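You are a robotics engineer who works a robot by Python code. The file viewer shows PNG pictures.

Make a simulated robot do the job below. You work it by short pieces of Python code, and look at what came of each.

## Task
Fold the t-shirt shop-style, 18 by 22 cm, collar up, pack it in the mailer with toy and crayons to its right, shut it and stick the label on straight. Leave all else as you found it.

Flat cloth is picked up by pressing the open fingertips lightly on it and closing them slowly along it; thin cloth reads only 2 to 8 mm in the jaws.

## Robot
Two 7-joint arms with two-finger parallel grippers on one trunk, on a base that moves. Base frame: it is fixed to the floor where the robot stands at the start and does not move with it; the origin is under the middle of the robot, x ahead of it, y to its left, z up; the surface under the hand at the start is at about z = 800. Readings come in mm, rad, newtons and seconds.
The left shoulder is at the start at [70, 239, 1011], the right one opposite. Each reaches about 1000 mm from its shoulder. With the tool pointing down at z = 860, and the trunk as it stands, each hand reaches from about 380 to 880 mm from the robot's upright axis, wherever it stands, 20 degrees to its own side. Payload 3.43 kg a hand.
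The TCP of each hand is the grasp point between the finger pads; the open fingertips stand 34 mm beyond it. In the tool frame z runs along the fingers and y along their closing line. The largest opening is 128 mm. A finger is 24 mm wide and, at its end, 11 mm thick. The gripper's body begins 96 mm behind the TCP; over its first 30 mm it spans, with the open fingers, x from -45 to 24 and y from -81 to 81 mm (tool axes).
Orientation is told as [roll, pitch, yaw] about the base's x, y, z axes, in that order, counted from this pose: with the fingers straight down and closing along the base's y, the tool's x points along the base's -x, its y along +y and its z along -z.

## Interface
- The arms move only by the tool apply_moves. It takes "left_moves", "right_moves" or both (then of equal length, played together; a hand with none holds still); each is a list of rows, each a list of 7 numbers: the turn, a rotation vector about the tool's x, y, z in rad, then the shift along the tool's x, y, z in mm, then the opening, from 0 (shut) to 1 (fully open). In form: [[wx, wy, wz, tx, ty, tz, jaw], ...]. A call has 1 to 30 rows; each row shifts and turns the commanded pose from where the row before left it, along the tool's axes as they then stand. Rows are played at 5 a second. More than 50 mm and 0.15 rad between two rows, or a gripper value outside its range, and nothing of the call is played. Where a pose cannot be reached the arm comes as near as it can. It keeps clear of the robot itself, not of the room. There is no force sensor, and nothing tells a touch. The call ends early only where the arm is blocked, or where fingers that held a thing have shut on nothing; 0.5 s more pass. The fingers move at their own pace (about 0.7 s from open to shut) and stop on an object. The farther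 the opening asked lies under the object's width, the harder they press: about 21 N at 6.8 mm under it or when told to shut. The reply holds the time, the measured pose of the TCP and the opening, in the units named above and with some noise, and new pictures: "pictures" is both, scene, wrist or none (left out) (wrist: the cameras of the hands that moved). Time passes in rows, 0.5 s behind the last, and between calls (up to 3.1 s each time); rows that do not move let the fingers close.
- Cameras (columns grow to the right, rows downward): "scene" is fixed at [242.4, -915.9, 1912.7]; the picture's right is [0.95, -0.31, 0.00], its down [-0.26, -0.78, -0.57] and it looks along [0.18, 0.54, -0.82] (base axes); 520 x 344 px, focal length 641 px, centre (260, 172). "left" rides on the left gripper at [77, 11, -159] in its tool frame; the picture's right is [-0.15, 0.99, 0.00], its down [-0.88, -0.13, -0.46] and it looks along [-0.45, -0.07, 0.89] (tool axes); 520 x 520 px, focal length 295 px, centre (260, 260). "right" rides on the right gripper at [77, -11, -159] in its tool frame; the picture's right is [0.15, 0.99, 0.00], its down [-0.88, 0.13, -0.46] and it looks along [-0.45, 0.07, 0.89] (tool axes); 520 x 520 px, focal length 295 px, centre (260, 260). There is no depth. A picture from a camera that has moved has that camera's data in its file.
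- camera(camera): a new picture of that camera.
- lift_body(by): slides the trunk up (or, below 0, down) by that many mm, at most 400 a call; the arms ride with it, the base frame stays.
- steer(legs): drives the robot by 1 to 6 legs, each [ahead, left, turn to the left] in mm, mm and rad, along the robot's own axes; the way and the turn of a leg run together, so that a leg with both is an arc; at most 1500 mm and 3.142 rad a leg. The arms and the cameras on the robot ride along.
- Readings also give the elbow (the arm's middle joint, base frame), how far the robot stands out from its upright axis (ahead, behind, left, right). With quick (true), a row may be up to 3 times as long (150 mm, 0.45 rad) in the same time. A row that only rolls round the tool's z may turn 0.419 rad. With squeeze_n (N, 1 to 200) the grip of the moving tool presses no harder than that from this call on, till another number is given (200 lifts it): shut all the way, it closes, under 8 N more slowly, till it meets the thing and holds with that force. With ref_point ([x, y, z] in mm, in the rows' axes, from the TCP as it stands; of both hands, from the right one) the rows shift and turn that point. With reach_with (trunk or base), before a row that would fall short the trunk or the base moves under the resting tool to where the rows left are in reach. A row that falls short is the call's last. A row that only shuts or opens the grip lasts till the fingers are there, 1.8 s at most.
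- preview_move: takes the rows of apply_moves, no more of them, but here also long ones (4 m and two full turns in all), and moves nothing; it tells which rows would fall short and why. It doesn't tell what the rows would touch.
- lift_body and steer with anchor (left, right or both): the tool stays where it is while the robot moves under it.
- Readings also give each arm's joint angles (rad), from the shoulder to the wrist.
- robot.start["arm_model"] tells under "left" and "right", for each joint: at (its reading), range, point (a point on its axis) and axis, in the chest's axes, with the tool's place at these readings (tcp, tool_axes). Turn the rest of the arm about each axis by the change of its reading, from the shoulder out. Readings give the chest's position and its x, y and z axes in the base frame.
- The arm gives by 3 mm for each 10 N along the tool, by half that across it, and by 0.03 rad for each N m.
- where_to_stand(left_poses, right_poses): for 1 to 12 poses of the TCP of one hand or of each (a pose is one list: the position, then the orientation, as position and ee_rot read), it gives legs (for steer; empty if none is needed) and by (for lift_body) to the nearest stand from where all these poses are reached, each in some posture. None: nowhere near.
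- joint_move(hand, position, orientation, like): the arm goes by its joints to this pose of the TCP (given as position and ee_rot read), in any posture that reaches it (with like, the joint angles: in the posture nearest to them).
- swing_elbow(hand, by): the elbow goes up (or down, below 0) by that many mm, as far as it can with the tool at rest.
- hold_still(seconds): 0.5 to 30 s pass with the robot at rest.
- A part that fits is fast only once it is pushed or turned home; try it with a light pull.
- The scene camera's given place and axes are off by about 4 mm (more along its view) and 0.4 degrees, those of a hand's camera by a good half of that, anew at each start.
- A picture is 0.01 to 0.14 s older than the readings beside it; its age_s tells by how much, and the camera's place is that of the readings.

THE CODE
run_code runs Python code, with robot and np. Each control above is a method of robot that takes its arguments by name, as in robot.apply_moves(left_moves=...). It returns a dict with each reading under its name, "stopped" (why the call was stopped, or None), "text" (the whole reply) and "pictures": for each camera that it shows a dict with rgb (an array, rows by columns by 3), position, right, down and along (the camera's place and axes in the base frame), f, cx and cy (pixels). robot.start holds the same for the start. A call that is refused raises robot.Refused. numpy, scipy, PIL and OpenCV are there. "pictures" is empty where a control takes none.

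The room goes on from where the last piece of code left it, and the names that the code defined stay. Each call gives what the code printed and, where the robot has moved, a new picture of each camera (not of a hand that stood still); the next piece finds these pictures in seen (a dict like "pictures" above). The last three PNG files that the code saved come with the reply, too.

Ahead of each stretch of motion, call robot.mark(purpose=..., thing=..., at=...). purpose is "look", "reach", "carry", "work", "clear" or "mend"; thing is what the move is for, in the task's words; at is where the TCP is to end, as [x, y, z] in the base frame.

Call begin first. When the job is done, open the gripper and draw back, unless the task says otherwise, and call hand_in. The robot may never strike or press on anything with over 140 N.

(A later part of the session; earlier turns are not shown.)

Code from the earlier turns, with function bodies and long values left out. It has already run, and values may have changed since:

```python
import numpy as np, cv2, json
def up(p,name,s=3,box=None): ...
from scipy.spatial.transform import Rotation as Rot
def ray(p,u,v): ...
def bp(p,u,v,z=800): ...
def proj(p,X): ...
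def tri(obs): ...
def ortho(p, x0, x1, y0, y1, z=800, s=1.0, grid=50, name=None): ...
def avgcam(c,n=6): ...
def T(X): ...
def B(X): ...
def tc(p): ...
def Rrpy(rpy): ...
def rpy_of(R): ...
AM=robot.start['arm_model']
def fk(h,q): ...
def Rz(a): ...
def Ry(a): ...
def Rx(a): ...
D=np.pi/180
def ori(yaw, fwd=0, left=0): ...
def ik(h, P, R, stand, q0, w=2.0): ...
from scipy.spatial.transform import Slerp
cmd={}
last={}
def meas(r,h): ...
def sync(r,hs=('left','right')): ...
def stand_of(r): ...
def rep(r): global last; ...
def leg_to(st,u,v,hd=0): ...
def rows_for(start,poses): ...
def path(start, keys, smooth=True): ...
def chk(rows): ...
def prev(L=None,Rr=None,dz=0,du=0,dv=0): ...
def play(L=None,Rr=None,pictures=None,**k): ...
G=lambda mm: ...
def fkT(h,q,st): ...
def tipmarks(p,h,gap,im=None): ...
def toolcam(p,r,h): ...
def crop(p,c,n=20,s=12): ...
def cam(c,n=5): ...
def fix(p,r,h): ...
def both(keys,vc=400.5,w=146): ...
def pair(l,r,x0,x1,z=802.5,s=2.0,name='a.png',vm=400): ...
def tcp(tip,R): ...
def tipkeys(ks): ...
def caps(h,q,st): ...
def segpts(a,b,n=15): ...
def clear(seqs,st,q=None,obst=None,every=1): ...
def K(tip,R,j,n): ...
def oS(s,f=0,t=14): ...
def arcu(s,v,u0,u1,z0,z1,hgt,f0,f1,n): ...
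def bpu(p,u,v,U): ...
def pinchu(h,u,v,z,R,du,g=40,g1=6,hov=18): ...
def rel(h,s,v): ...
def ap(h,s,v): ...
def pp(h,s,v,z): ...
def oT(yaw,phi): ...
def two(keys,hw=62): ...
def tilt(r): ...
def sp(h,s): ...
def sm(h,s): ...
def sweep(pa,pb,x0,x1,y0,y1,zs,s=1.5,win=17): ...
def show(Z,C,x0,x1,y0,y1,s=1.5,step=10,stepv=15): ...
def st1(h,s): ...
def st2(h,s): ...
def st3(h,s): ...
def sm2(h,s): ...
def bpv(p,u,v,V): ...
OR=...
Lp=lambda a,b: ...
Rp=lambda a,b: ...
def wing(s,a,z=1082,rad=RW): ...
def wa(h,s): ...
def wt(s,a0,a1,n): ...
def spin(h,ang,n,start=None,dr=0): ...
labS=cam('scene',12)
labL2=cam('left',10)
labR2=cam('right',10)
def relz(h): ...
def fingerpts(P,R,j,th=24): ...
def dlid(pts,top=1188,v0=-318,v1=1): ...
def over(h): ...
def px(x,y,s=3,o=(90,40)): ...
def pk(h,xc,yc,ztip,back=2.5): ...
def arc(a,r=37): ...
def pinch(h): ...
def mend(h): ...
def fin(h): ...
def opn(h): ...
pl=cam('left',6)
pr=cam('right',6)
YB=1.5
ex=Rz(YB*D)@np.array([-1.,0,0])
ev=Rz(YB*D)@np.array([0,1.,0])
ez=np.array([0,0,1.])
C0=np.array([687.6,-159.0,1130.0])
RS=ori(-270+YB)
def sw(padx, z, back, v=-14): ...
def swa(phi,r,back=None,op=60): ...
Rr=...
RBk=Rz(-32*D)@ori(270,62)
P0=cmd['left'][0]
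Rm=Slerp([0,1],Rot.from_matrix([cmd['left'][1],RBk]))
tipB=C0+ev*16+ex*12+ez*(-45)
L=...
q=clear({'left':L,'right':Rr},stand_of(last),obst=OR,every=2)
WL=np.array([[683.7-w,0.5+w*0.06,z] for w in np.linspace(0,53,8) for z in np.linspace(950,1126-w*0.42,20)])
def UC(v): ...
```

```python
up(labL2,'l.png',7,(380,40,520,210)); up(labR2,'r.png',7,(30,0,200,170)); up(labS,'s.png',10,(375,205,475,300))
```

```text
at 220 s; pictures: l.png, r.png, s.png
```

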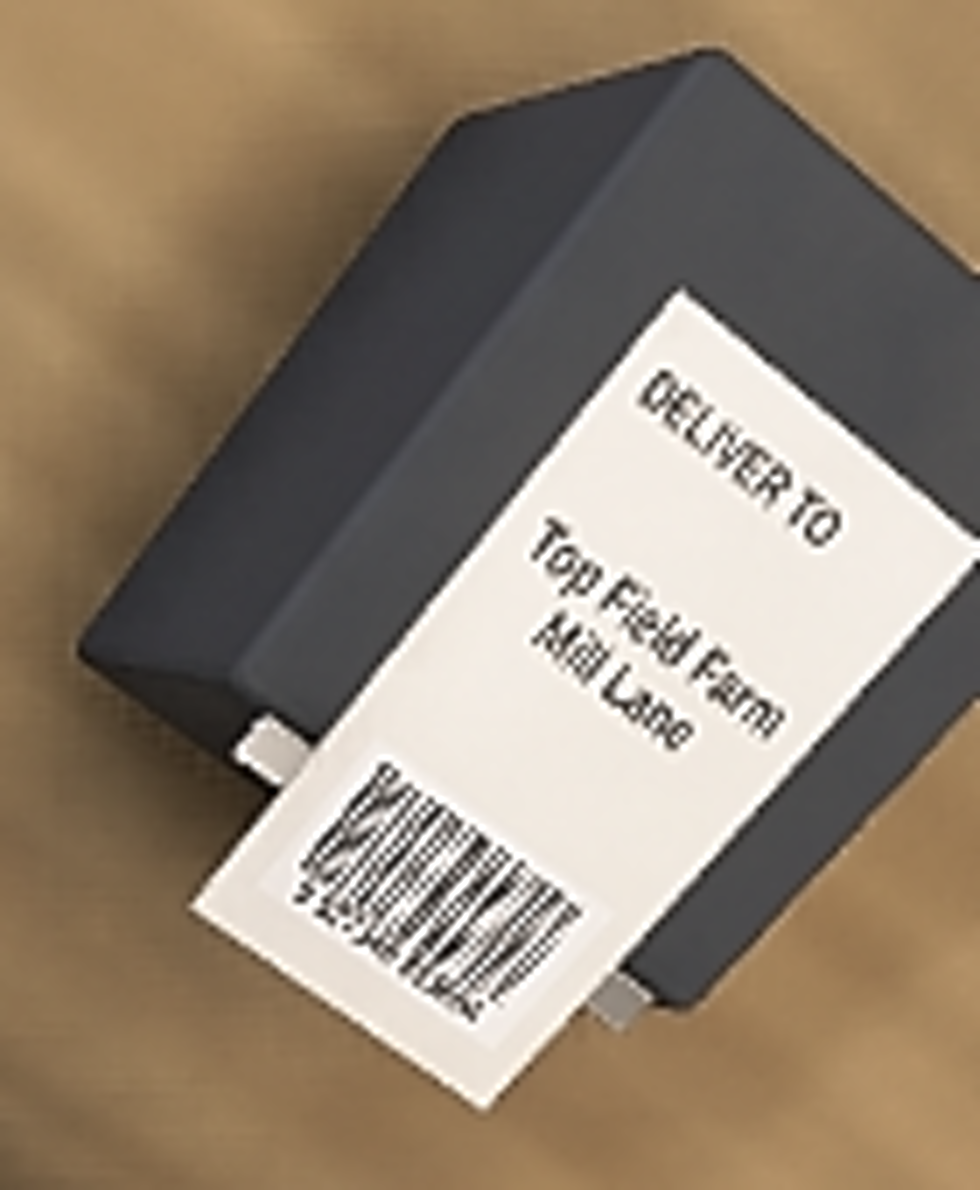

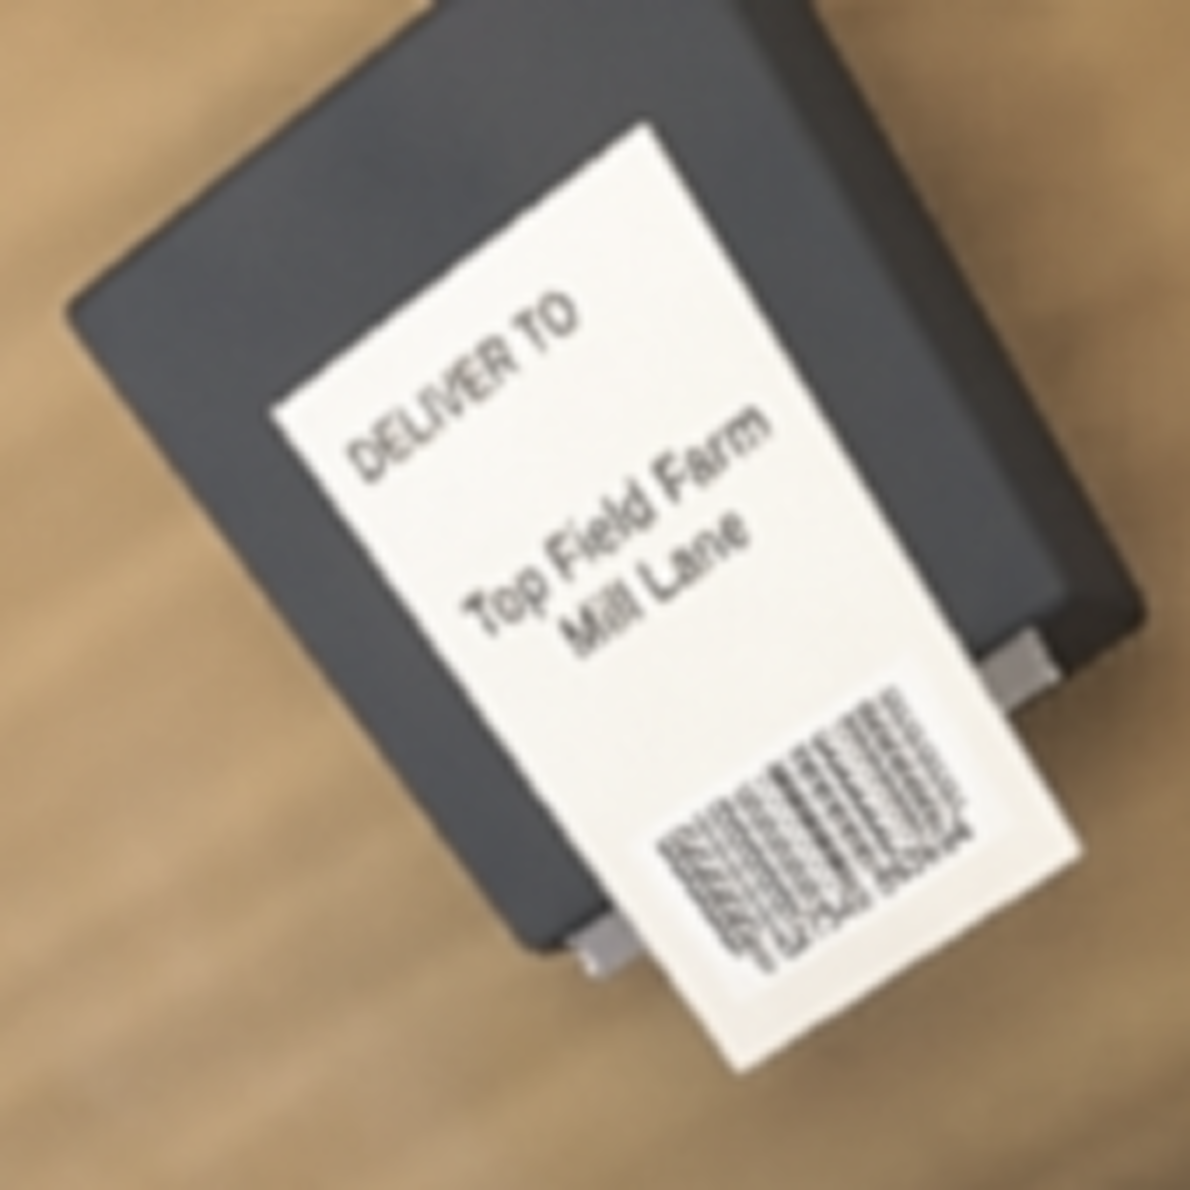

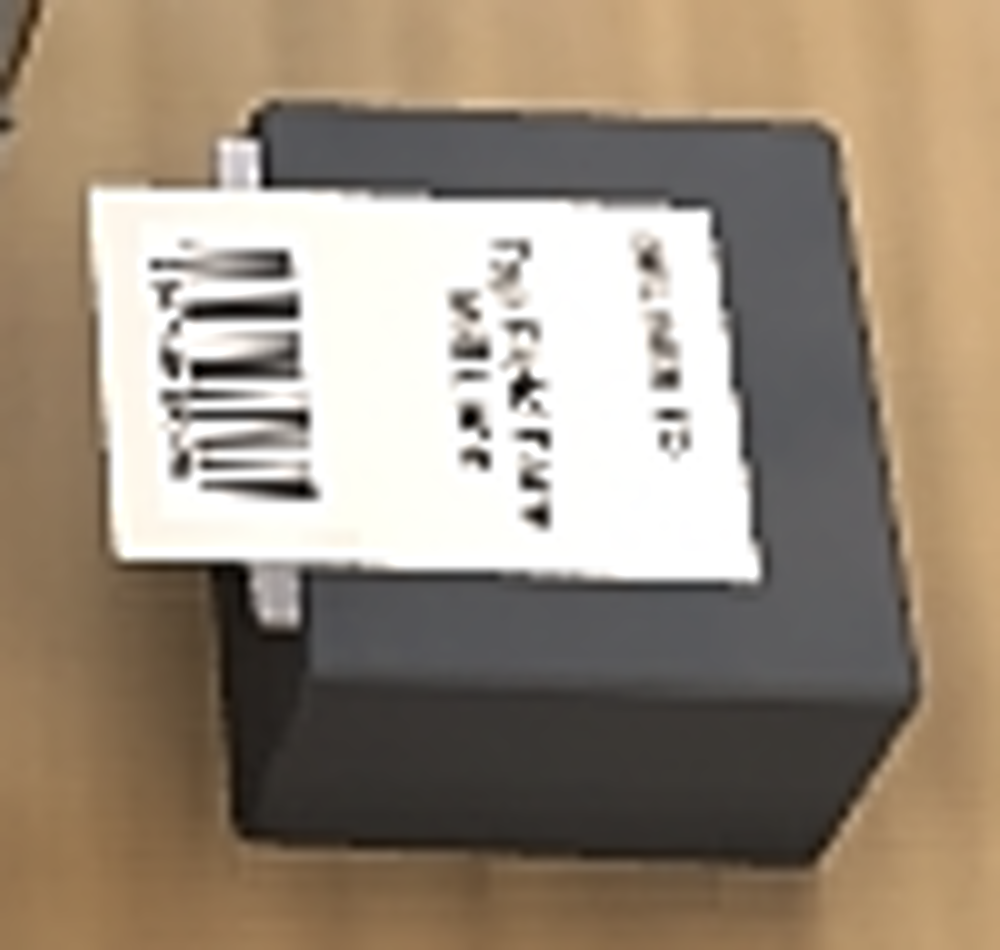

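```python
fl=lambda x,y:(labL2,380+x/7,40+y/7); fr=lambda x,y:(labR2,30+x/7,y/7); fs=lambda x,y:(labS,375+x/10,205+y/10)
LC={}
for n,a,b,c in (('far-left',(682,286),(268,411),(710,206)),('far-right',(988,548),(645,118),(762,582)),('near-left',(189,908),(738,1077),(90,187)),('near-right',(485,1112),(1085,853),(115,560)),
   ('bar-left',(232,755),(592,980),(219,140)),('bar-right',(622,1033),(1062,672),(262,628))):
    X,e=tri([fl(*a),fr(*b)]);X2,e2=tri([fl(*a),fr(*b),fs(*c)]);LC[n]=X
    print(n,X.round(1),e,'|',X2.round(1),e2)
for z in (876,):
    print([bp(*fl(*a),z).round(1) for a in ((682,286),(500,510),(340,715),(280,790),(189,908))])
    print([bp(*fr(*a),z).round(1) for a in ((645,118),(800,375),(975,665),(1008,718),(1085,853))])
```

```text
far-left [ 870.6 -178.5  873.9] [array([ 0.1, -0.1]), array([0.1, 0.1])] | [ 869.3 -178.3  874.6] [array([-0.5,  0.8]), array([0.4, 1.3]), array([1.1, 0.1])]
far-right [ 869.7 -256.3  873.4] [array([ 0.2, -0.1]), array([0.1, 0.2])] | [ 868.2 -255.7  874.6] [array([-0.4,  0.7]), array([0.1, 1.7]), array([1.1, 0.3])]
near-left [ 754.4 -177.1  873.2] [array([ 0.2, -0.3]), array([0.2, 0.3])] | [ 753.9 -176.9  873.3] [array([-0.1,  0. ]), array([0.3, 0.7]), array([0.5, 0.1])]
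near-right [ 753.5 -254.7  873.6] [array([ 0.2, -0.2]), array([0.1, 0.3])] | [ 752.7 -254.3  873.9] [array([-0.3,  0.2]), array([0.3, 1. ]), array([0.9, 0.2])]
bar-left [ 779.5 -165.2  873.2] [array([ 0.6, -0.7]), array([0.6, 0.8])] | [ 779.  -165.3  872.8] [array([ 0.3, -0.4]), array([1., 1.]), array([ 0.5, -0.1])]
bar-right [ 778.3 -267.4  871.9] [array([ 0.3, -0.2]), array([0.2, 0.3])] | [ 777.6 -266.8  872.9] [array([0. , 0.1]), array([-0.1,  1.2]), array([0.6, 0.4])]
[array([ 869.7, -177.4,  876. ]), array([ 830.8, -176.2,  876. ]), array([ 792.7, -176. ,  876. ]), array([ 777.8, -175.7,  876. ]), array([ 753.7, -175.7,  876. ])]
[array([ 868.9, -256.8,  876. ]), array([ 832.1, -256.5,  876. ]), array([ 786.1, -256. ,  876. ]), array([ 777. , -256.1,  876. ]), array([ 753.7, -255.1,  876. ])]
at 220 s; pictures: none, as the robot has not moved
```

```python
st=stand_of(last);print(st)
q0=np.array(last['left_joint angles'])
for roll in (270,225,180):
    RBk=Rz(-32*D)@ori(roll,62)
    q=q0.copy()
    seq=path(cmd['left'],[K((590,0,1092),Slerp([0,1],Rot.from_matrix([cmd['left'][1],RBk]))(.6).as_matrix(),0,6),K(tipB,RBk,0,6)])
    for P,R,j in seq: q,e,p=ik('left',P,R,st,q,w=5)
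    print(roll,q.round(2),round(e,1),p[3].round())
    for lr in (270,90):
        for dz in (0,-150):
            RL=Rz(-90*D)@ori(lr,84); qq=q.copy(); s2=np.array(st,float)
            for i,(P,R,j) in enumerate(path(seq[-1],[K((560,60,1050),RBk,0,5),K((762,-150,875),RL,0,14)])):
                s2[3]=st[3]+dz*min(1,i/10);qq,e,p=ik('left',P,R,s2,qq,w=5)
            a=(qq.round(2),round(e,1),p[3].round())
            for P,R,j in path((P,R,j),[K((490,-112,885),RL,0,8)]): qq,e,p=ik('left',P,R,s2,qq,w=5)
            print('   label',lr,dz,a,'place',qq.round(2),round(e,1),p[3].round())
```

```text
[  22.534  -98.303    0.001 1208.1  ]
270 [ 1.58  0.5  -1.58  2.19 -2.6   1.18  2.93] 0.0 [ 480.  321. 1214.]
   label 270 0 (array([ 1.27,  0.26, -1.98,  0.73, -2.81, -1.11,  2.59]), np.float64(0.2), array([ 488.,  225., 1071.])) place [ 1.17  0.81 -1.9   1.92 -2.81 -0.45  2.21] 0.0 [ 378.  432. 1075.]
   label 270 -150 (array([ 1.12,  0.38, -1.07,  1.08, -0.69,  1.01,  0.15]), np.float64(0.1), array([463., 277., 895.])) place [ 0.94  0.89 -1.21  2.16 -0.86  0.44  0.46] 0.0 [334. 456. 895.]
   label 90 0 (array([ 1.02,  0.26, -1.19,  0.73, -0.52,  1.13,  2.92]), np.float64(0.2), array([ 456.,  225., 1001.])) place [ 0.8   0.83 -1.39  1.92 -0.48  0.47  2.94] 0.0 [319. 437. 994.]
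   label 90 -150 (array([ 1.37,  0.44, -1.64,  1.08, -0.06,  0.9 ,  2.95]), np.float64(0.1), array([483., 295., 977.])) place [ 1.31  0.92 -1.68  2.16 -0.11  0.3   2.9 ] 0.0 [365. 463. 980.]
225 [ 2.03  0.39 -2.11  2.19 -2.71  0.94  2.67] 0.0 [ 461.  280. 1374.]
   label 270 0 (array([ 1.29,  0.25, -2.06,  0.73, -2.73, -1.12,  2.56]), np.float64(0.2), array([ 491.,  222., 1077.])) place [ 1.22  0.8  -1.97  1.92 -2.71 -0.46  2.12] 0.0 [ 386.  428. 1086.]
   label 270 -150 (array([ 1.64,  0.34, -2.26,  1.08, -2.48, -1.  ,  2.56]), np.float64(0.1), array([ 502.,  262., 1066.])) place [ 1.65  0.84 -2.14  2.16 -2.39 -0.4   2.08] 0.0 [ 396.  443. 1066.]
   label 90 0 (array([ 1.27,  0.26, -1.98,  0.73, -2.81, -1.11, -0.55]), np.float64(0.2), array([ 488.,  225., 1071.])) place [ 1.17  0.81 -1.9   1.92 -2.81 -0.45 -0.93] 0.0 [ 378.  432. 1075.]
   label 90 -150 (array([ 1.52,  0.4 , -1.97,  1.08, -2.81, -0.93, -0.41]), np.float64(0.1), array([ 494.,  284., 1026.])) place [ 1.47  0.89 -1.9   2.16 -2.8  -0.31 -0.67] 0.0 [ 379.  458. 1019.]
180 [ 2.14  0.31 -2.25  2.19 -2.78  0.88  2.07] 0.0 [ 450.  252. 1415.]
   label 270 0 (array([ 1.36,  0.2 , -2.33,  0.73, -2.44, -1.17,  2.46]), np.float64(0.2), array([ 500.,  206., 1099.])) place [ 1.39  0.72 -2.23  1.92 -2.35 -0.57  1.82] 0.0 [ 419.  407. 1129.]
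   label 270 -150 (array([ 1.3 ,  0.43, -1.48,  1.08, -0.24,  0.92, -0.08]), np.float64(0.1), array([477., 294., 954.])) place [ 1.22  0.92 -1.58  2.16 -0.32  0.31 -0.04] 0.0 [358. 464. 961.]
   label 90 0 (array([ 1.27,  0.26, -1.98,  0.73, -2.81, -1.11, -0.55]), np.float64(0.2), array([ 488.,  225., 1071.])) place [ 1.17  0.81 -1.9   1.92 -2.81 -0.45 -0.93] 0.0 [ 378.  432. 1075.]
   label 90 -150 (array([ 1.52,  0.4 , -1.97,  1.08, -2.81, -0.93, -0.41]), np.float64(0.1), array([ 494.,  284., 1026.])) place [ 1.47  0.89 -1.9   2.16 -2.8  -0.31 -0.67] 0.0 [ 379.  458. 1019.]
at 220 s; pictures: none, as the robot has not moved
```

```python
P0=cmd['right'][0]
Rr=path(cmd['right'],[(P0+[2,2,60],None,None,2),(P0+[5,18,120],None,None,3),(sw(-10,76,70,-40)[0],RS,G(60),4),(sw(-24,70,84)[0],RS,G(60),2),(*sw(-24,46,84),3)])
RBk=Rz(-32*D)@ori(230,62)
P0=cmd['left'][0]
Rm=Slerp([0,1],Rot.from_matrix([cmd['left'][1],RBk]))
tipB=C0+ev*16+ex*16+ez*(-48)
L=path(cmd['left'],[(P0+[0,50,2],Rm(.1).as_matrix(),G(60),2),K((600,42,1092),Rm(.45).as_matrix(),G(20),4),K((590,-50,1092),Rm(.8).as_matrix(),0,4),K((640,-120,1086),RBk,0,2),K(tipB,RBk,0,2)])
S1=path(Rr[-1],[(*swa(0,46),1),(*swa(20,47),2),(*swa(45,48),2),(*swa(70,48),2)],smooth=False)
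prev(L,Rr)
q=clear({'left':L+[L[-1]]*len(S1),'right':Rr+S1},stand_of(last),obst=OR,every=4);print(q)
print([round(np.linalg.norm(fingerpts(*k)[:,None]-WL[None],axis=2).min()) for k in L])
print([round(float(dlid(fingerpts(*k))),1) for k in L],[round(float(dlid(fingerpts(*k))),1) for k in Rr])
robot.mark(purpose='reach',thing='tuck flap of the mailer lid',at=B(Rr[-1][0]).tolist())
r=play(L,Rr)
pl=cam('left',4); pr=cam('right',4)
up(pl,'l.png',2); up(pr,'r.png',2)
```

```text
{'left_moves': (14, (np.float64(42.2), np.float64(0.163))), 'right_moves': (14, (np.float64(34.1), np.float64(0.0)))} every row is in reach
0 arms 215.0 ('motor', 'motor') obst 266.0 ('right', 'upper') ik [0. 0.] elb [ 437.  275. 1422.] [ 413. -532. 1413.]
4 arms 252.0 ('body', 'motor') obst 302.0 ('right', 'upper') ik [0. 0.] elb [ 381.  352. 1445.] [ 406. -502. 1448.]
8 arms 204.0 ('body', 'body') obst 327.0 ('right', 'upper') ik [0. 0.] elb [ 396.  353. 1424.] [ 454. -390. 1430.]
12 arms 113.0 ('fing', 'fing') obst 331.0 ('right', 'upper') ik [0. 0.] elb [ 460.  291. 1366.] [ 466. -362. 1415.]
16 arms 80.0 ('fing', 'fing') obst 324.0 ('right', 'upper') ik [0. 0.] elb [ 464.  283. 1364.] [ 456. -390. 1426.]
20 arms 45.0 ('fing', 'fing') obst 314.0 ('right', 'upper') ik [0. 0.] elb [ 464.  283. 1364.] [ 450. -416. 1429.]
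{'left': array([ 2.002,  0.397, -2.087,  2.203, -2.713,  0.96 ,  2.732]), 'right': array([ 2.15 ,  0.259, -2.024,  1.3  , -0.953,  1.481,  2.427])}
[3, 19, 18, 19, 18, 27, 29, 24, 36, 53, 70, 76, 77, 77]
[1.4, 18.1, 16.8, 30.8, 55.6, 72.4, 74.0, 74.4, 79.4, 82.4, 64.4, 36.4, 19.2, 5.8] [2.7, 3.7, 4.6, 6.3, 15.7, 22.3, 30.9, 18.2, 18.0, 17.5, 16.6, 13.1, 11.5, 11.5]
Traceback (most recent call last):
  File "code117", line 15, in <module>
    r=play(L,Rr)
  File "code9", line 30, in play
    r=robot.apply_moves(**kw)
Refused: row 11 steps farther than a row can; nothing moved
at 220 s; pictures: scene
```

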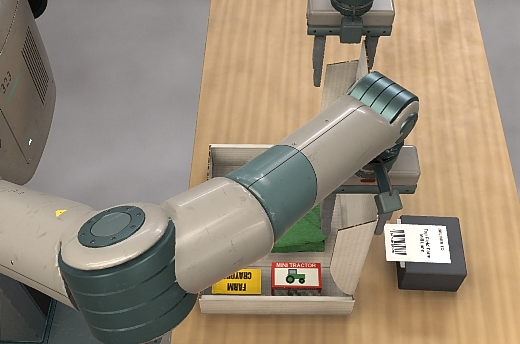

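```python
L=path(cmd['left'],[(P0+[0,50,2],Rm(.12).as_matrix(),G(60),2),K((600,42,1092),Rm(.46).as_matrix(),G(20),4),K((590,-50,1092),Rm(.8).as_matrix(),0,4),K((640,-120,1086),Rm(.95).as_matrix(),0,2),K(tipB,RBk,0,2)])
prev(L,Rr)
robot.mark(purpose='reach',thing='tuck flap of the mailer lid',at=B(Rr[-1][0]).tolist())
r=play(L,Rr)
pl=cam('left',4); pr=cam('right',4)
up(pl,'l.png',2); up(pr,'r.png',2)
```

```text
{'left_moves': (14, (np.float64(42.5), np.float64(0.138))), 'right_moves': (14, (np.float64(34.1), np.float64(0.0)))} every row is in reach
t 223.6 stopped: None stand [  22.697  -97.287    0.001 1207.1  ]
  left [ 645.8 -126.6 1098.1] err [0.1 0.9 0.1] rot err [-0.001  0.004 -0.001] gap 0.0 elbow [ 472.  309. 1301.] q [ 1.83  0.47 -1.87  2.21 -2.64  1.06  2.5 ]
  right [ 741.1 -170.7 1210. ] err [-0.9  0.9  0. ] rot err [ 0.    -0.002  0.001] gap 59.5 elbow [ 463. -370. 1414.] q [ 2.1   0.15 -2.    0.96 -0.96  1.62  2.26]
at 224 s; pictures: scene, right, left, l.png, r.png
```

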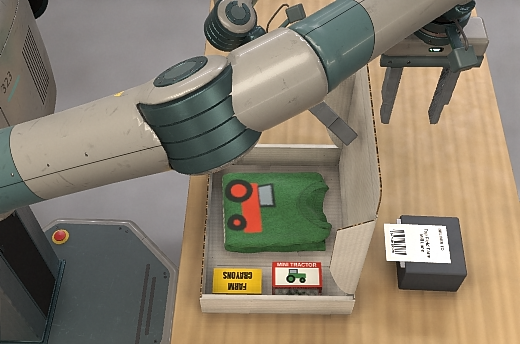

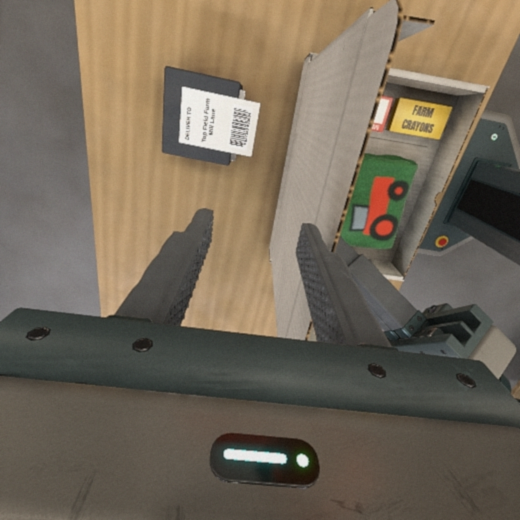

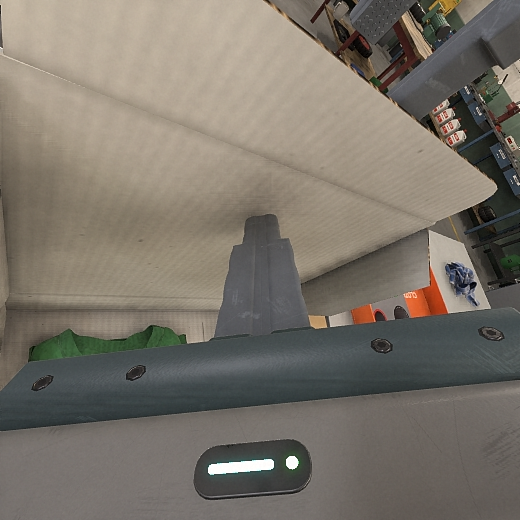

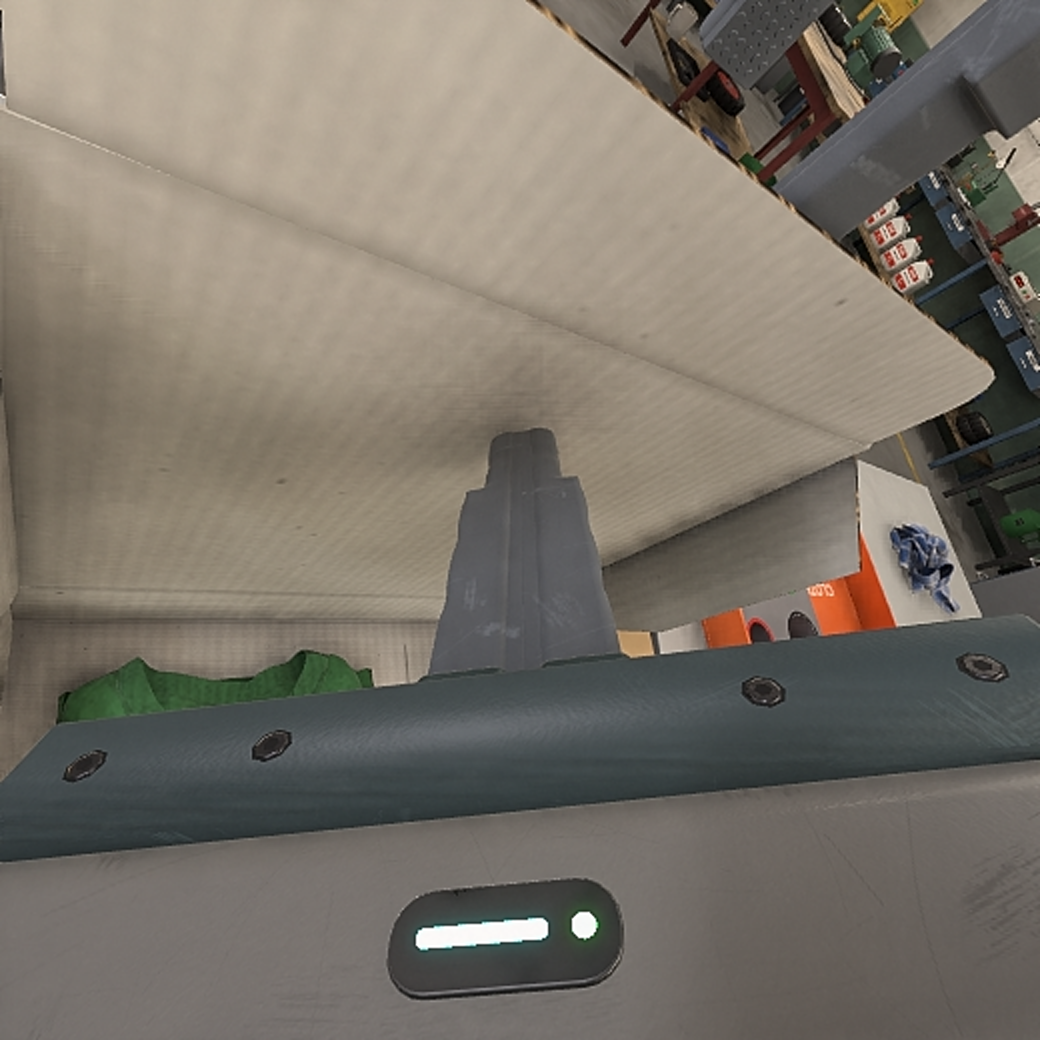

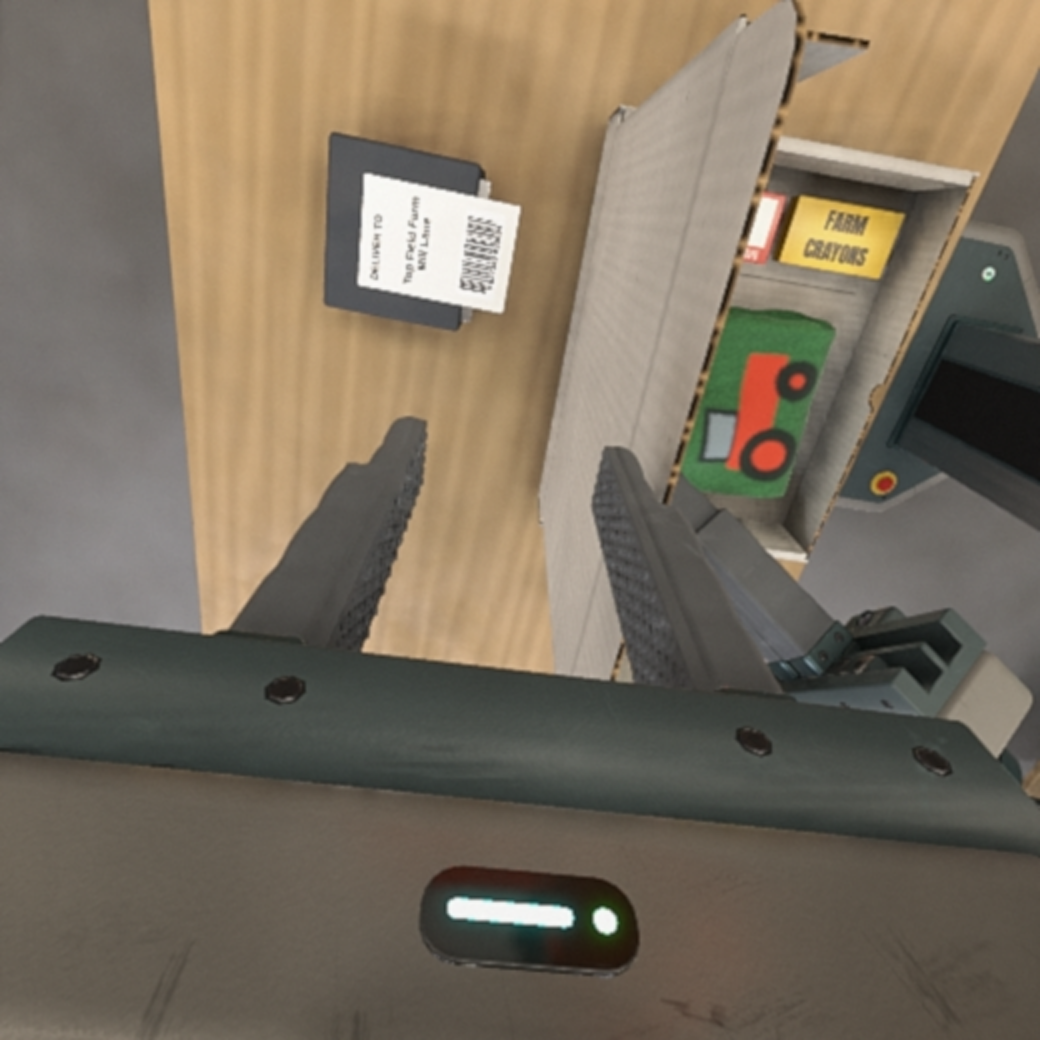

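```python
labR3=cam('right',10)
print(tri([(pl,868/2,445/2),(pr,745/2,17/2)]))
print([bp(pr,x/2,y/2,1188).round(1) for x,y in ((785,100),(730,300),(672,495))],[bpu(pl,x/2,y/2,688).round(1) for x,y in ((545,15),(770,188),(520,308),(300,225))])
S1=path(cmd['right'],[(*swa(0,46),1),(*swa(20,47),2),(*swa(45,48),2),(*swa(72,48),2)],smooth=False)
L=path(cmd['left'],[(cmd['left'][0]-ex*4,None,None,1),(None,None,None,6)],smooth=False)
robot.mark(purpose='work',thing='tuck flap of the mailer lid',at=B(S1[-1][0]).tolist())
r=play(L,S1)
pl=cam('left',4); pr=cam('right',4)
up(pl,'l.png',2); up(pr,'r.png',2)
```

```text
(array([ 691.62 , -315.728, 1130.501]), [array([0.2, 0.1]), array([-0.4,  0.1])])
[array([ 690.3, -285.5, 1188. ]), array([ 688.2, -237.6, 1188. ]), array([ 686.8, -174.9, 1188. ])] [array([ 688. ,  -70.9, 1186.1]), array([ 688. , -135.9, 1187.5]), array([ 688. , -107.6, 1129.2]), array([ 688. ,  -49.9, 1127. ])]
t 225.7 stopped: None stand [  21.263  -96.849    0.001 1208.   ]
  left [ 648.4 -125.8 1097.9] err [-1.3  1.6 -0.1] rot err [ 0.001  0.    -0.001] gap 0.0 elbow [ 472.  310. 1299.] q [ 1.83  0.48 -1.87  2.2  -2.65  1.05  2.49]
  right [ 682.2 -170.7 1185.8] err [-1.6  2.4  5.5] rot err [ 0.005  0.009 -0.001] gap 59.5 elbow [ 446. -417. 1431.] q [ 2.16  0.26 -2.02  1.3  -0.94  1.49  2.43]
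at 226 s; pictures: scene, right, l.png, r.png
```

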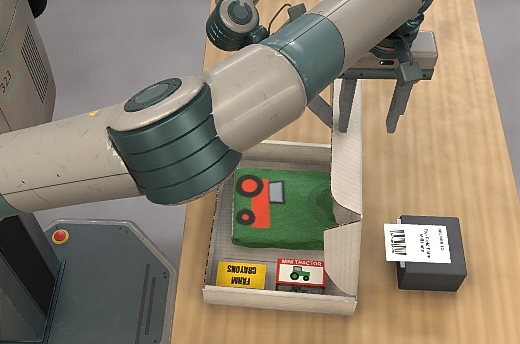

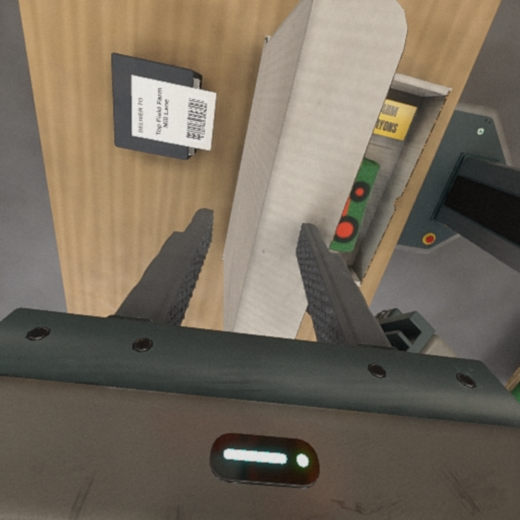

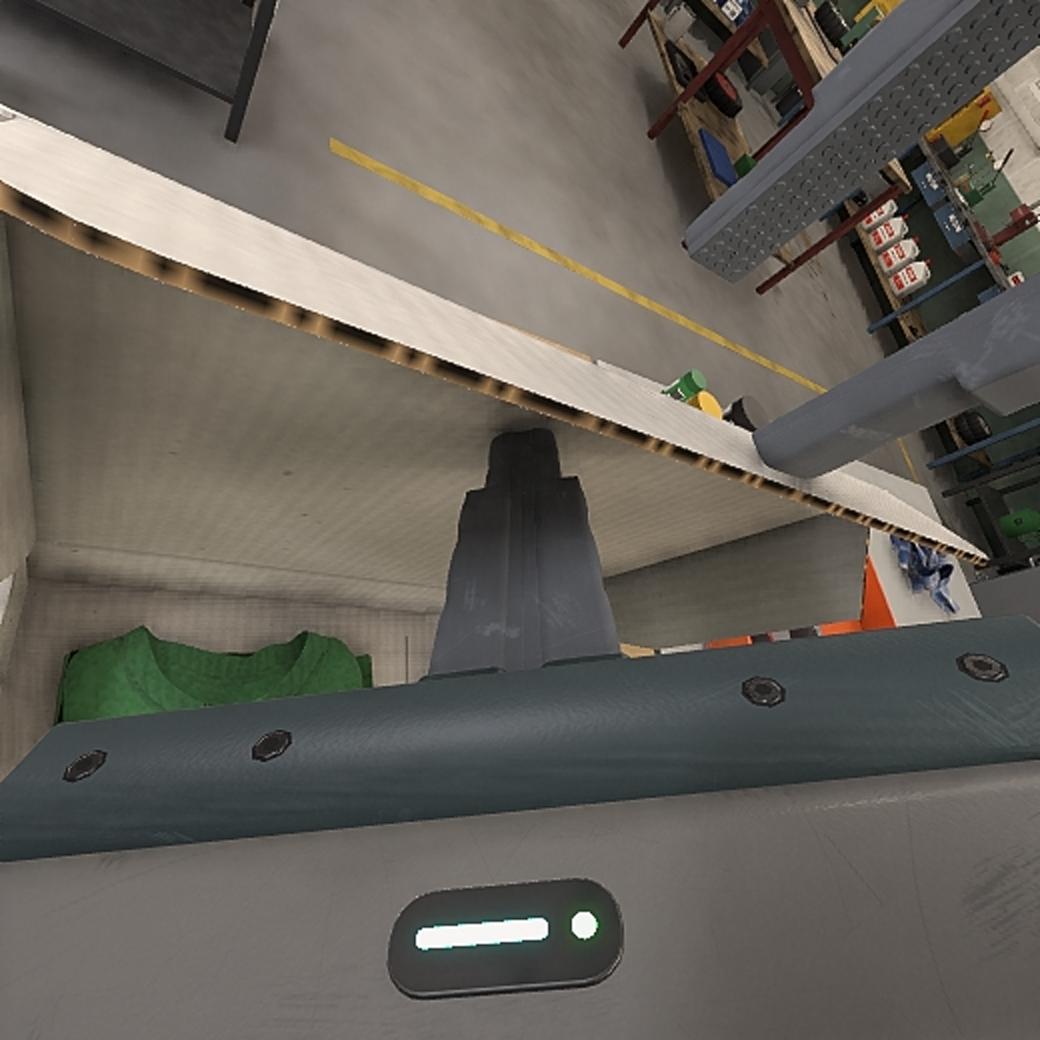

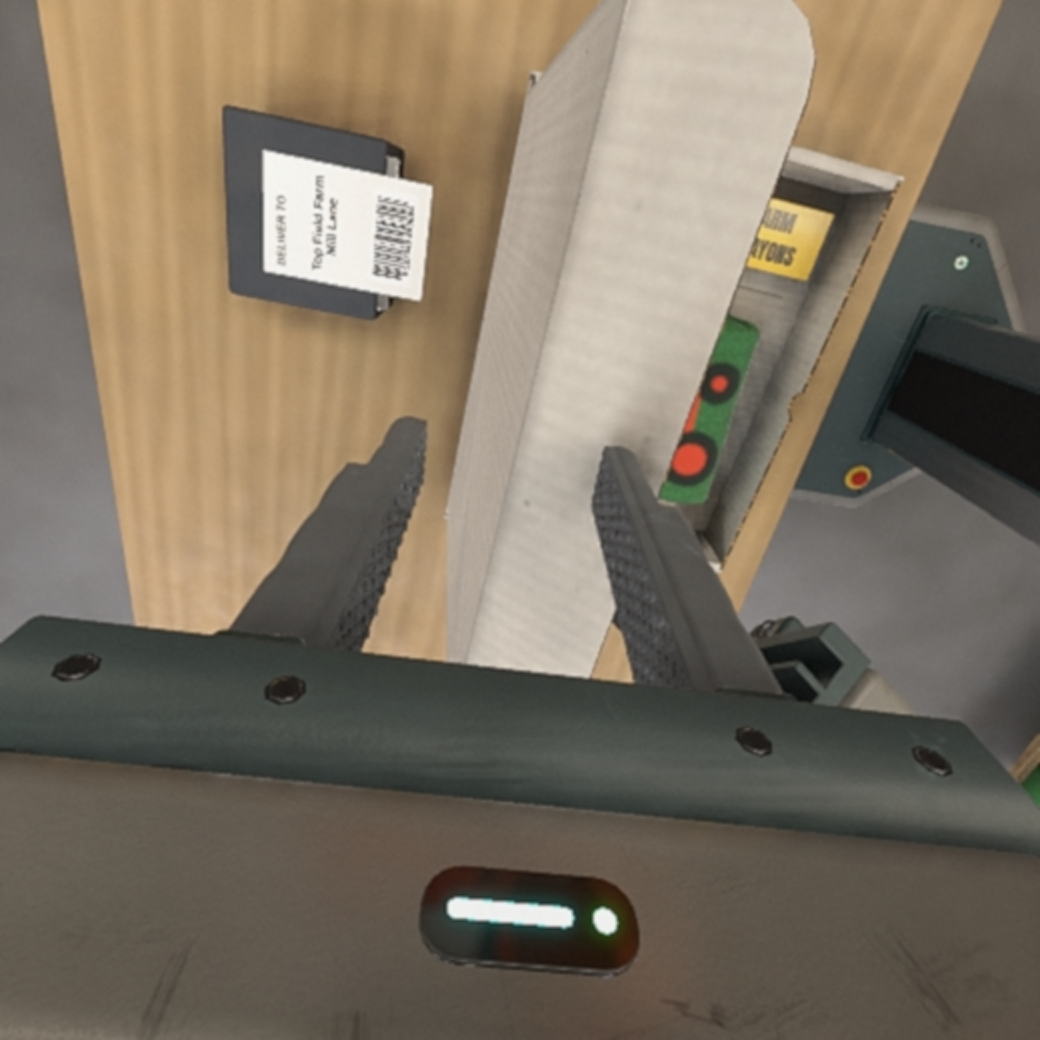

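```python
def line2(p1,a,b,p2,c,d,vs=(-60,-170,-280)):
    ns=[]
    for p,m,n in ((p1,a,b),(p2,c,d)):
        o,d1=ray(p,*m);_,d2=ray(p,*n);N=np.cross(d1,d2);N/=np.linalg.norm(N);ns.append((N,N@o))
    return np.array([np.linalg.solve([ns[0][0],ns[1][0],[0,1,0]],[ns[0][1],ns[1][1],v]) for v in vs]).round(1)
h2=lambda x,y:(x/2,y/2)
cr=line2(pl,h2(0,104),h2(600,364),pr,h2(626,20),h2(468,655));print(cr)
tp=line2(pl,h2(300,312),h2(900,524),pr,h2(790,152),h2(592,675));print(tp)
d=tp[1]-cr[1];print(np.degrees(np.arctan2(-d[0],d[2])),np.linalg.norm(d),tilt(last))
ps=cam('scene',8);up(ps,'s.png',5,(190,130,390,330))
```

```text
[[ 685.3  -60.  1128.8]
 [ 678.8 -170.  1130. ]
 [ 672.2 -280.  1131.1]]
[[ 636.5  -60.  1158.9]
 [ 630.5 -170.  1160.6]
 [ 624.6 -280.  1162.3]]
57.6440908121573 57.17735565763767 [3.3 0.7]
at 226 s; pictures: s.png
```

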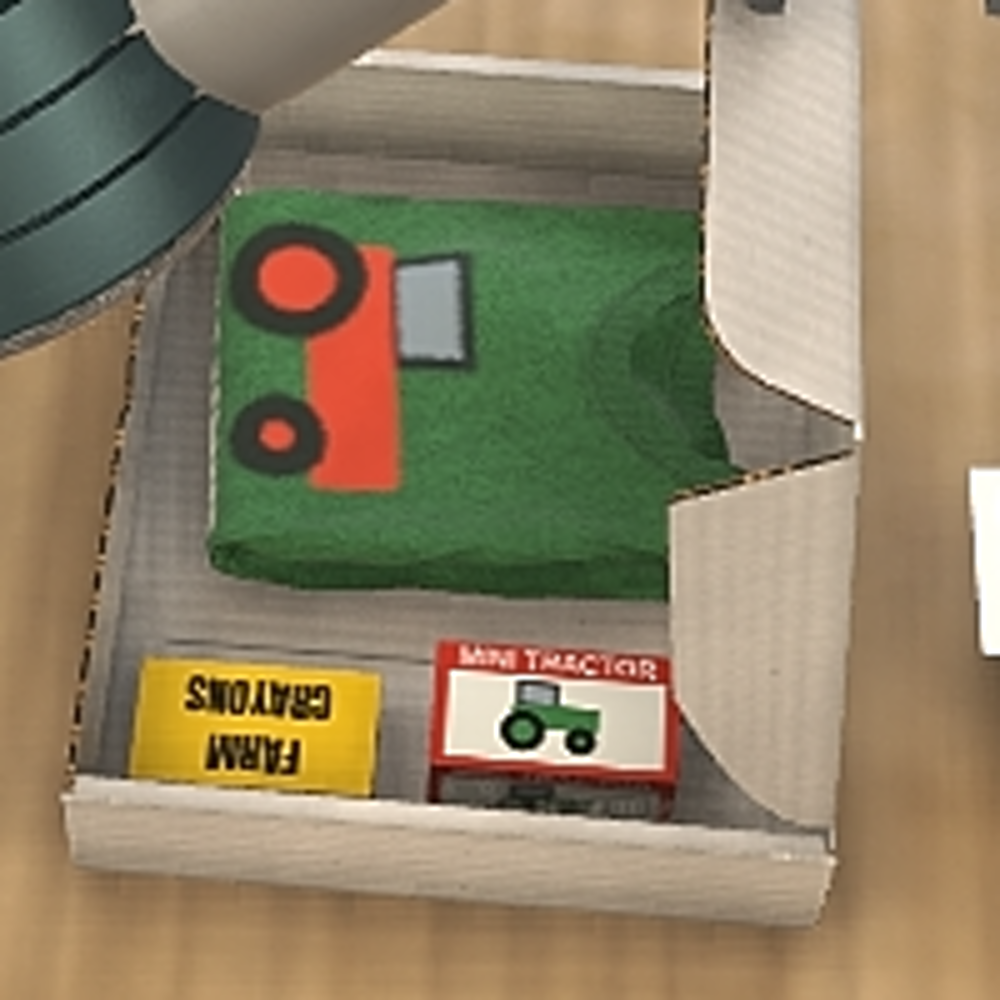

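```python
YB=-2.0
ex=Rz(YB*D)@np.array([-1.,0,0]); ev=Rz(YB*D)@np.array([0,1.,0]); RS=ori(-270+YB)
C0=np.array([680.5,-171.0,1130.0])
def sw(padx,z,back,v=0): return (C0+ev*v+ex*(padx-back)/2+ez*(z+34),RS,G(padx+back))
P,R,j=sw(30.5,6,29.5)
Rr=path(cmd['right'],[(P,ori(-270),j,2),(*sw(32,-3,28),2),(*sw(31,-12,29),2)],smooth=False)
P0=cmd['left'][0]
L=path(cmd['left'],[(P0+[0,0,0],None,None,1),(P0+[-8,3,-10],None,None,1),(P0+[-45,25,-25],None,None,2),(P0+[-85,65,-25],None,None,2)],smooth=False)
prev(L,Rr);q=clear({'left':L,'right':Rr},stand_of(last),obst=OR,every=2)
robot.mark(purpose='work',thing='tuck flap of the mailer lid',at=B(Rr[-1][0]).tolist())
r=play(L,Rr)
pl=cam('left',4); pr=cam('right',4)
up(pl,'l.png',2); up(pr,'r.png',2)
```

```text
{'left_moves': (6, (np.float64(28.3), np.float64(0.0))), 'right_moves': (6, (np.float64(5.6), np.float64(0.017)))} every row is in reach
0 arms 38.0 ('fing', 'fing') obst 314.0 ('right', 'upper') ik [0. 0.] elb [ 474.  309. 1298.] [ 449. -417. 1427.]
2 arms 58.0 ('fing', 'fing') obst 312.0 ('right', 'upper') ik [0. 0.] elb [ 472.  321. 1283.] [ 450. -418. 1426.]
4 arms 95.0 ('fing', 'fing') obst 309.0 ('right', 'upper') ik [0. 0.] elb [ 459.  349. 1275.] [ 451. -419. 1423.]
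5 arms 110.0 ('fing', 'fing') obst 308.0 ('right', 'upper') ik [10.6  0. ] elb [ 449.  367. 1277.] [ 452. -419. 1421.]
t 227.5 stopped: None stand [  21.091  -97.55     0.001 1207.8  ]
  left [ 564.4  -62.  1073. ] err [-0.4  0.5  0. ] rot err [-0.    -0.003 -0.004] gap 0.0 elbow [ 445.  376. 1241.] q [ 1.68  0.65 -1.79  2.51 -2.75  1.25  2.46]
  right [ 677.7 -170.7 1157.2] err [-1.8  0.3  5.2] rot err [-0.002  0.005  0.006] gap 60.2 elbow [ 449. -421. 1424.] q [ 2.14  0.26 -2.04  1.36 -0.96  1.43  2.52]
at 228 s; pictures: scene, right, left, l.png, r.png
```

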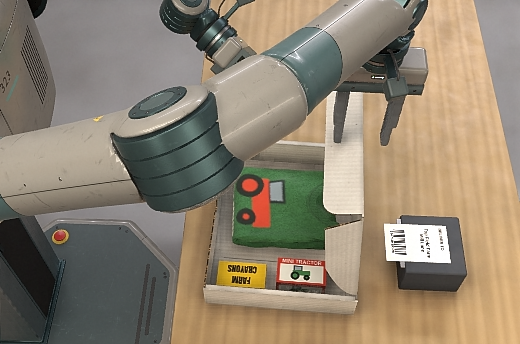

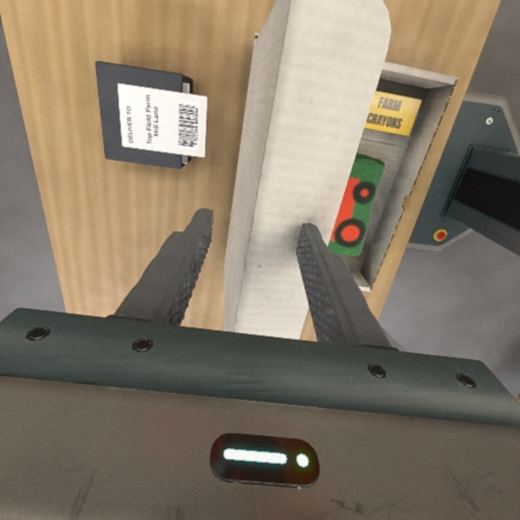

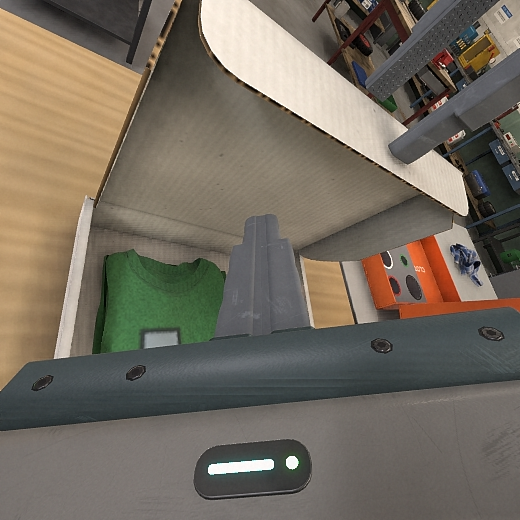

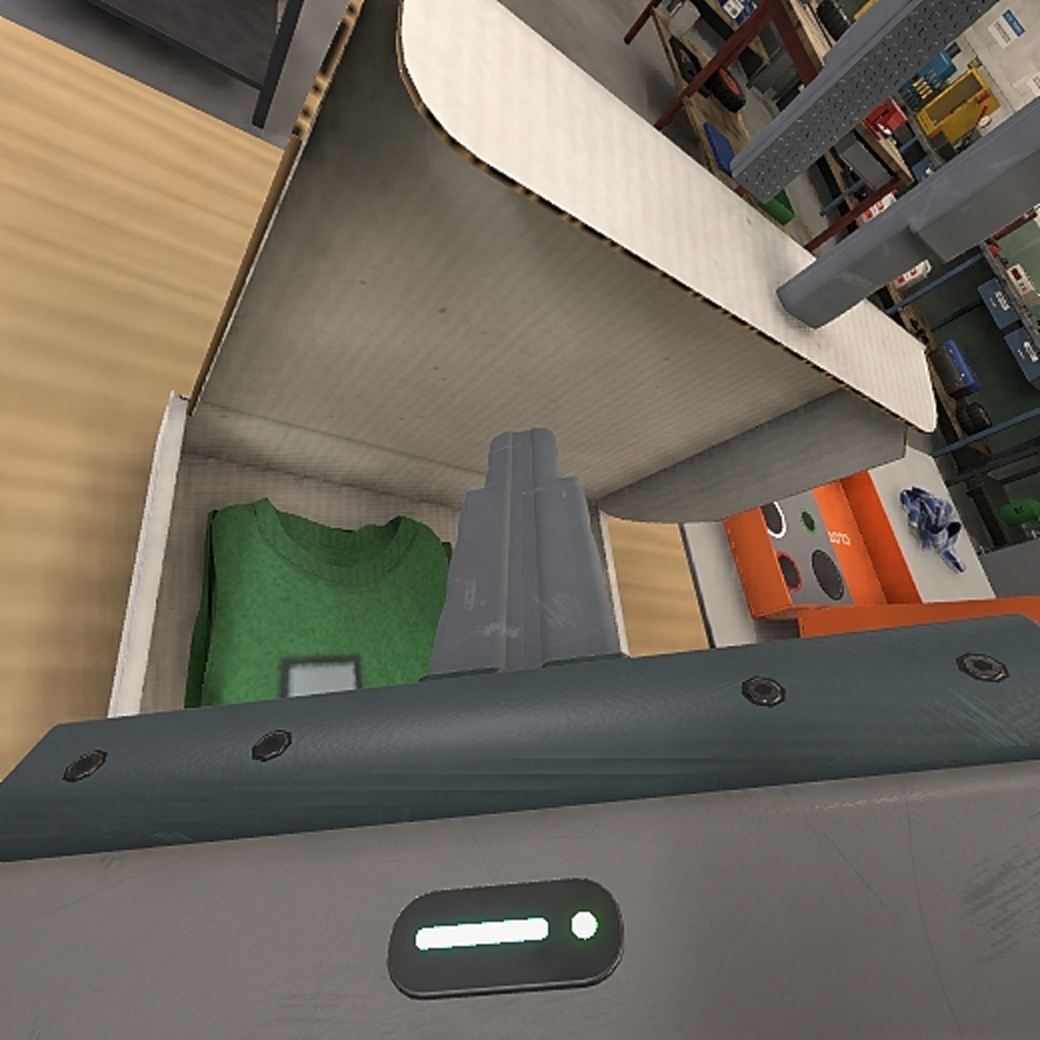

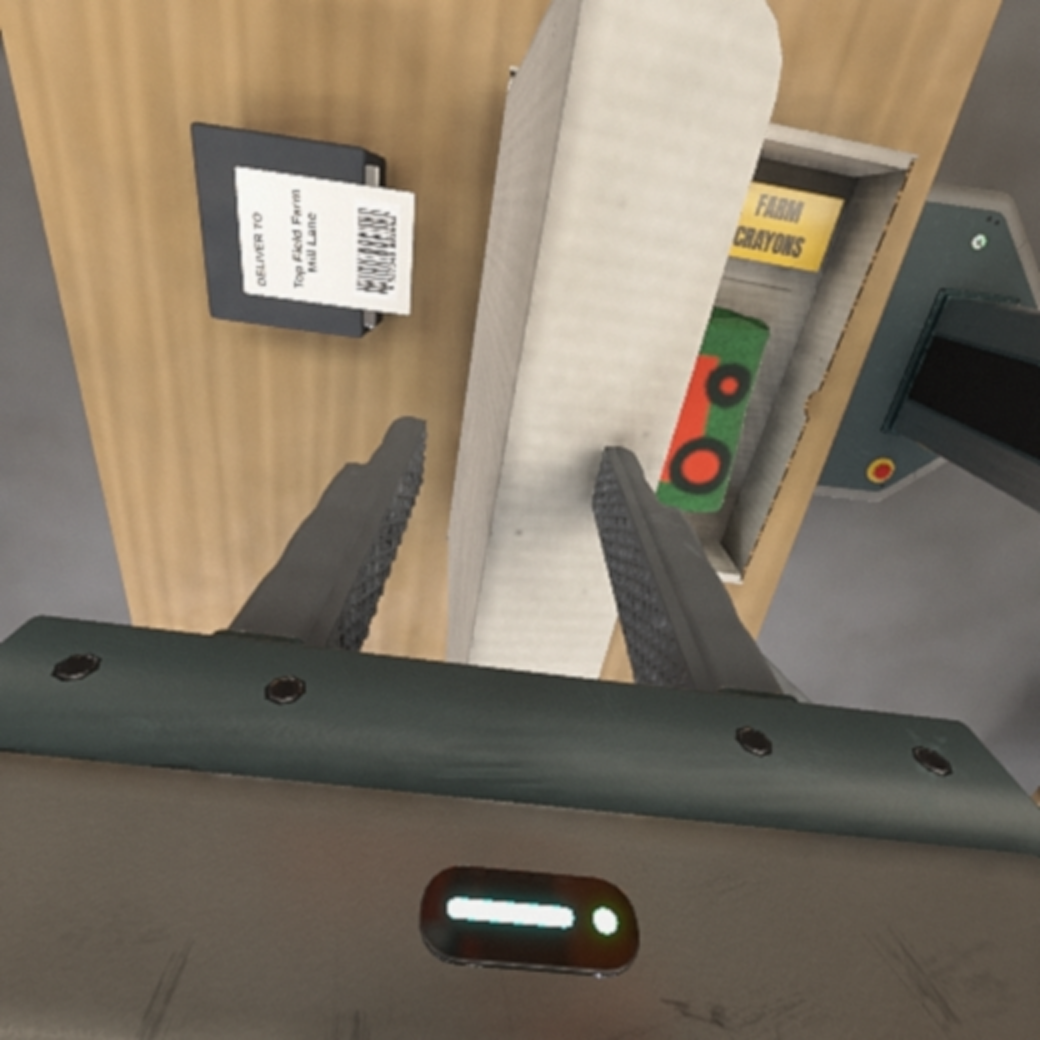

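```python
pl=cam('left',8); pr=cam('right',8); ps=cam('scene',10)
cr=line2(pl,h2(500,2),h2(780,228),pr,h2(578,20),h2(470,655));print(cr)
tp=line2(pl,h2(520,186),h2(880,404),pr,h2(762,152),h2(602,675));print(tp)
d=tp[1]-cr[1];print(np.degrees(np.arctan2(-d[0],d[2])),np.linalg.norm(d),tilt(last))
print('NR',bp(pr,*h2(917,157),864).round(1),'NL',bp(pr,*h2(741,582),864).round(1),'FR',bp(pr,*h2(511,68),864).round(1),'FL',bp(pl,*h2(173,393),864).round(1))
ortho(pr,380,740,-370,50,z=864,s=2.5,name='r.png');ortho(ps,380,740,-370,50,z=864,s=2.5,name='s.png');ortho(pl,380,740,-370,50,z=864,s=2.5,name='l.png')
```

```text
[[ 687.2  -60.  1130.5]
 [ 681.2 -170.  1130.8]
 [ 675.3 -280.  1131.1]]
[[ 629.3  -60.  1120.3]
 [ 623.4 -170.  1120.7]
 [ 617.5 -280.  1121.1]]
99.91181756063187 58.67580421263952 [3.2 0.1]
NR [ 428.2 -315.2  864. ] NL [448.7  19.9 864. ] FR [ 697.9 -330.8  864. ] FL [715.2  12.1 864. ]
at 228 s; pictures: r.png, s.png, l.png
```

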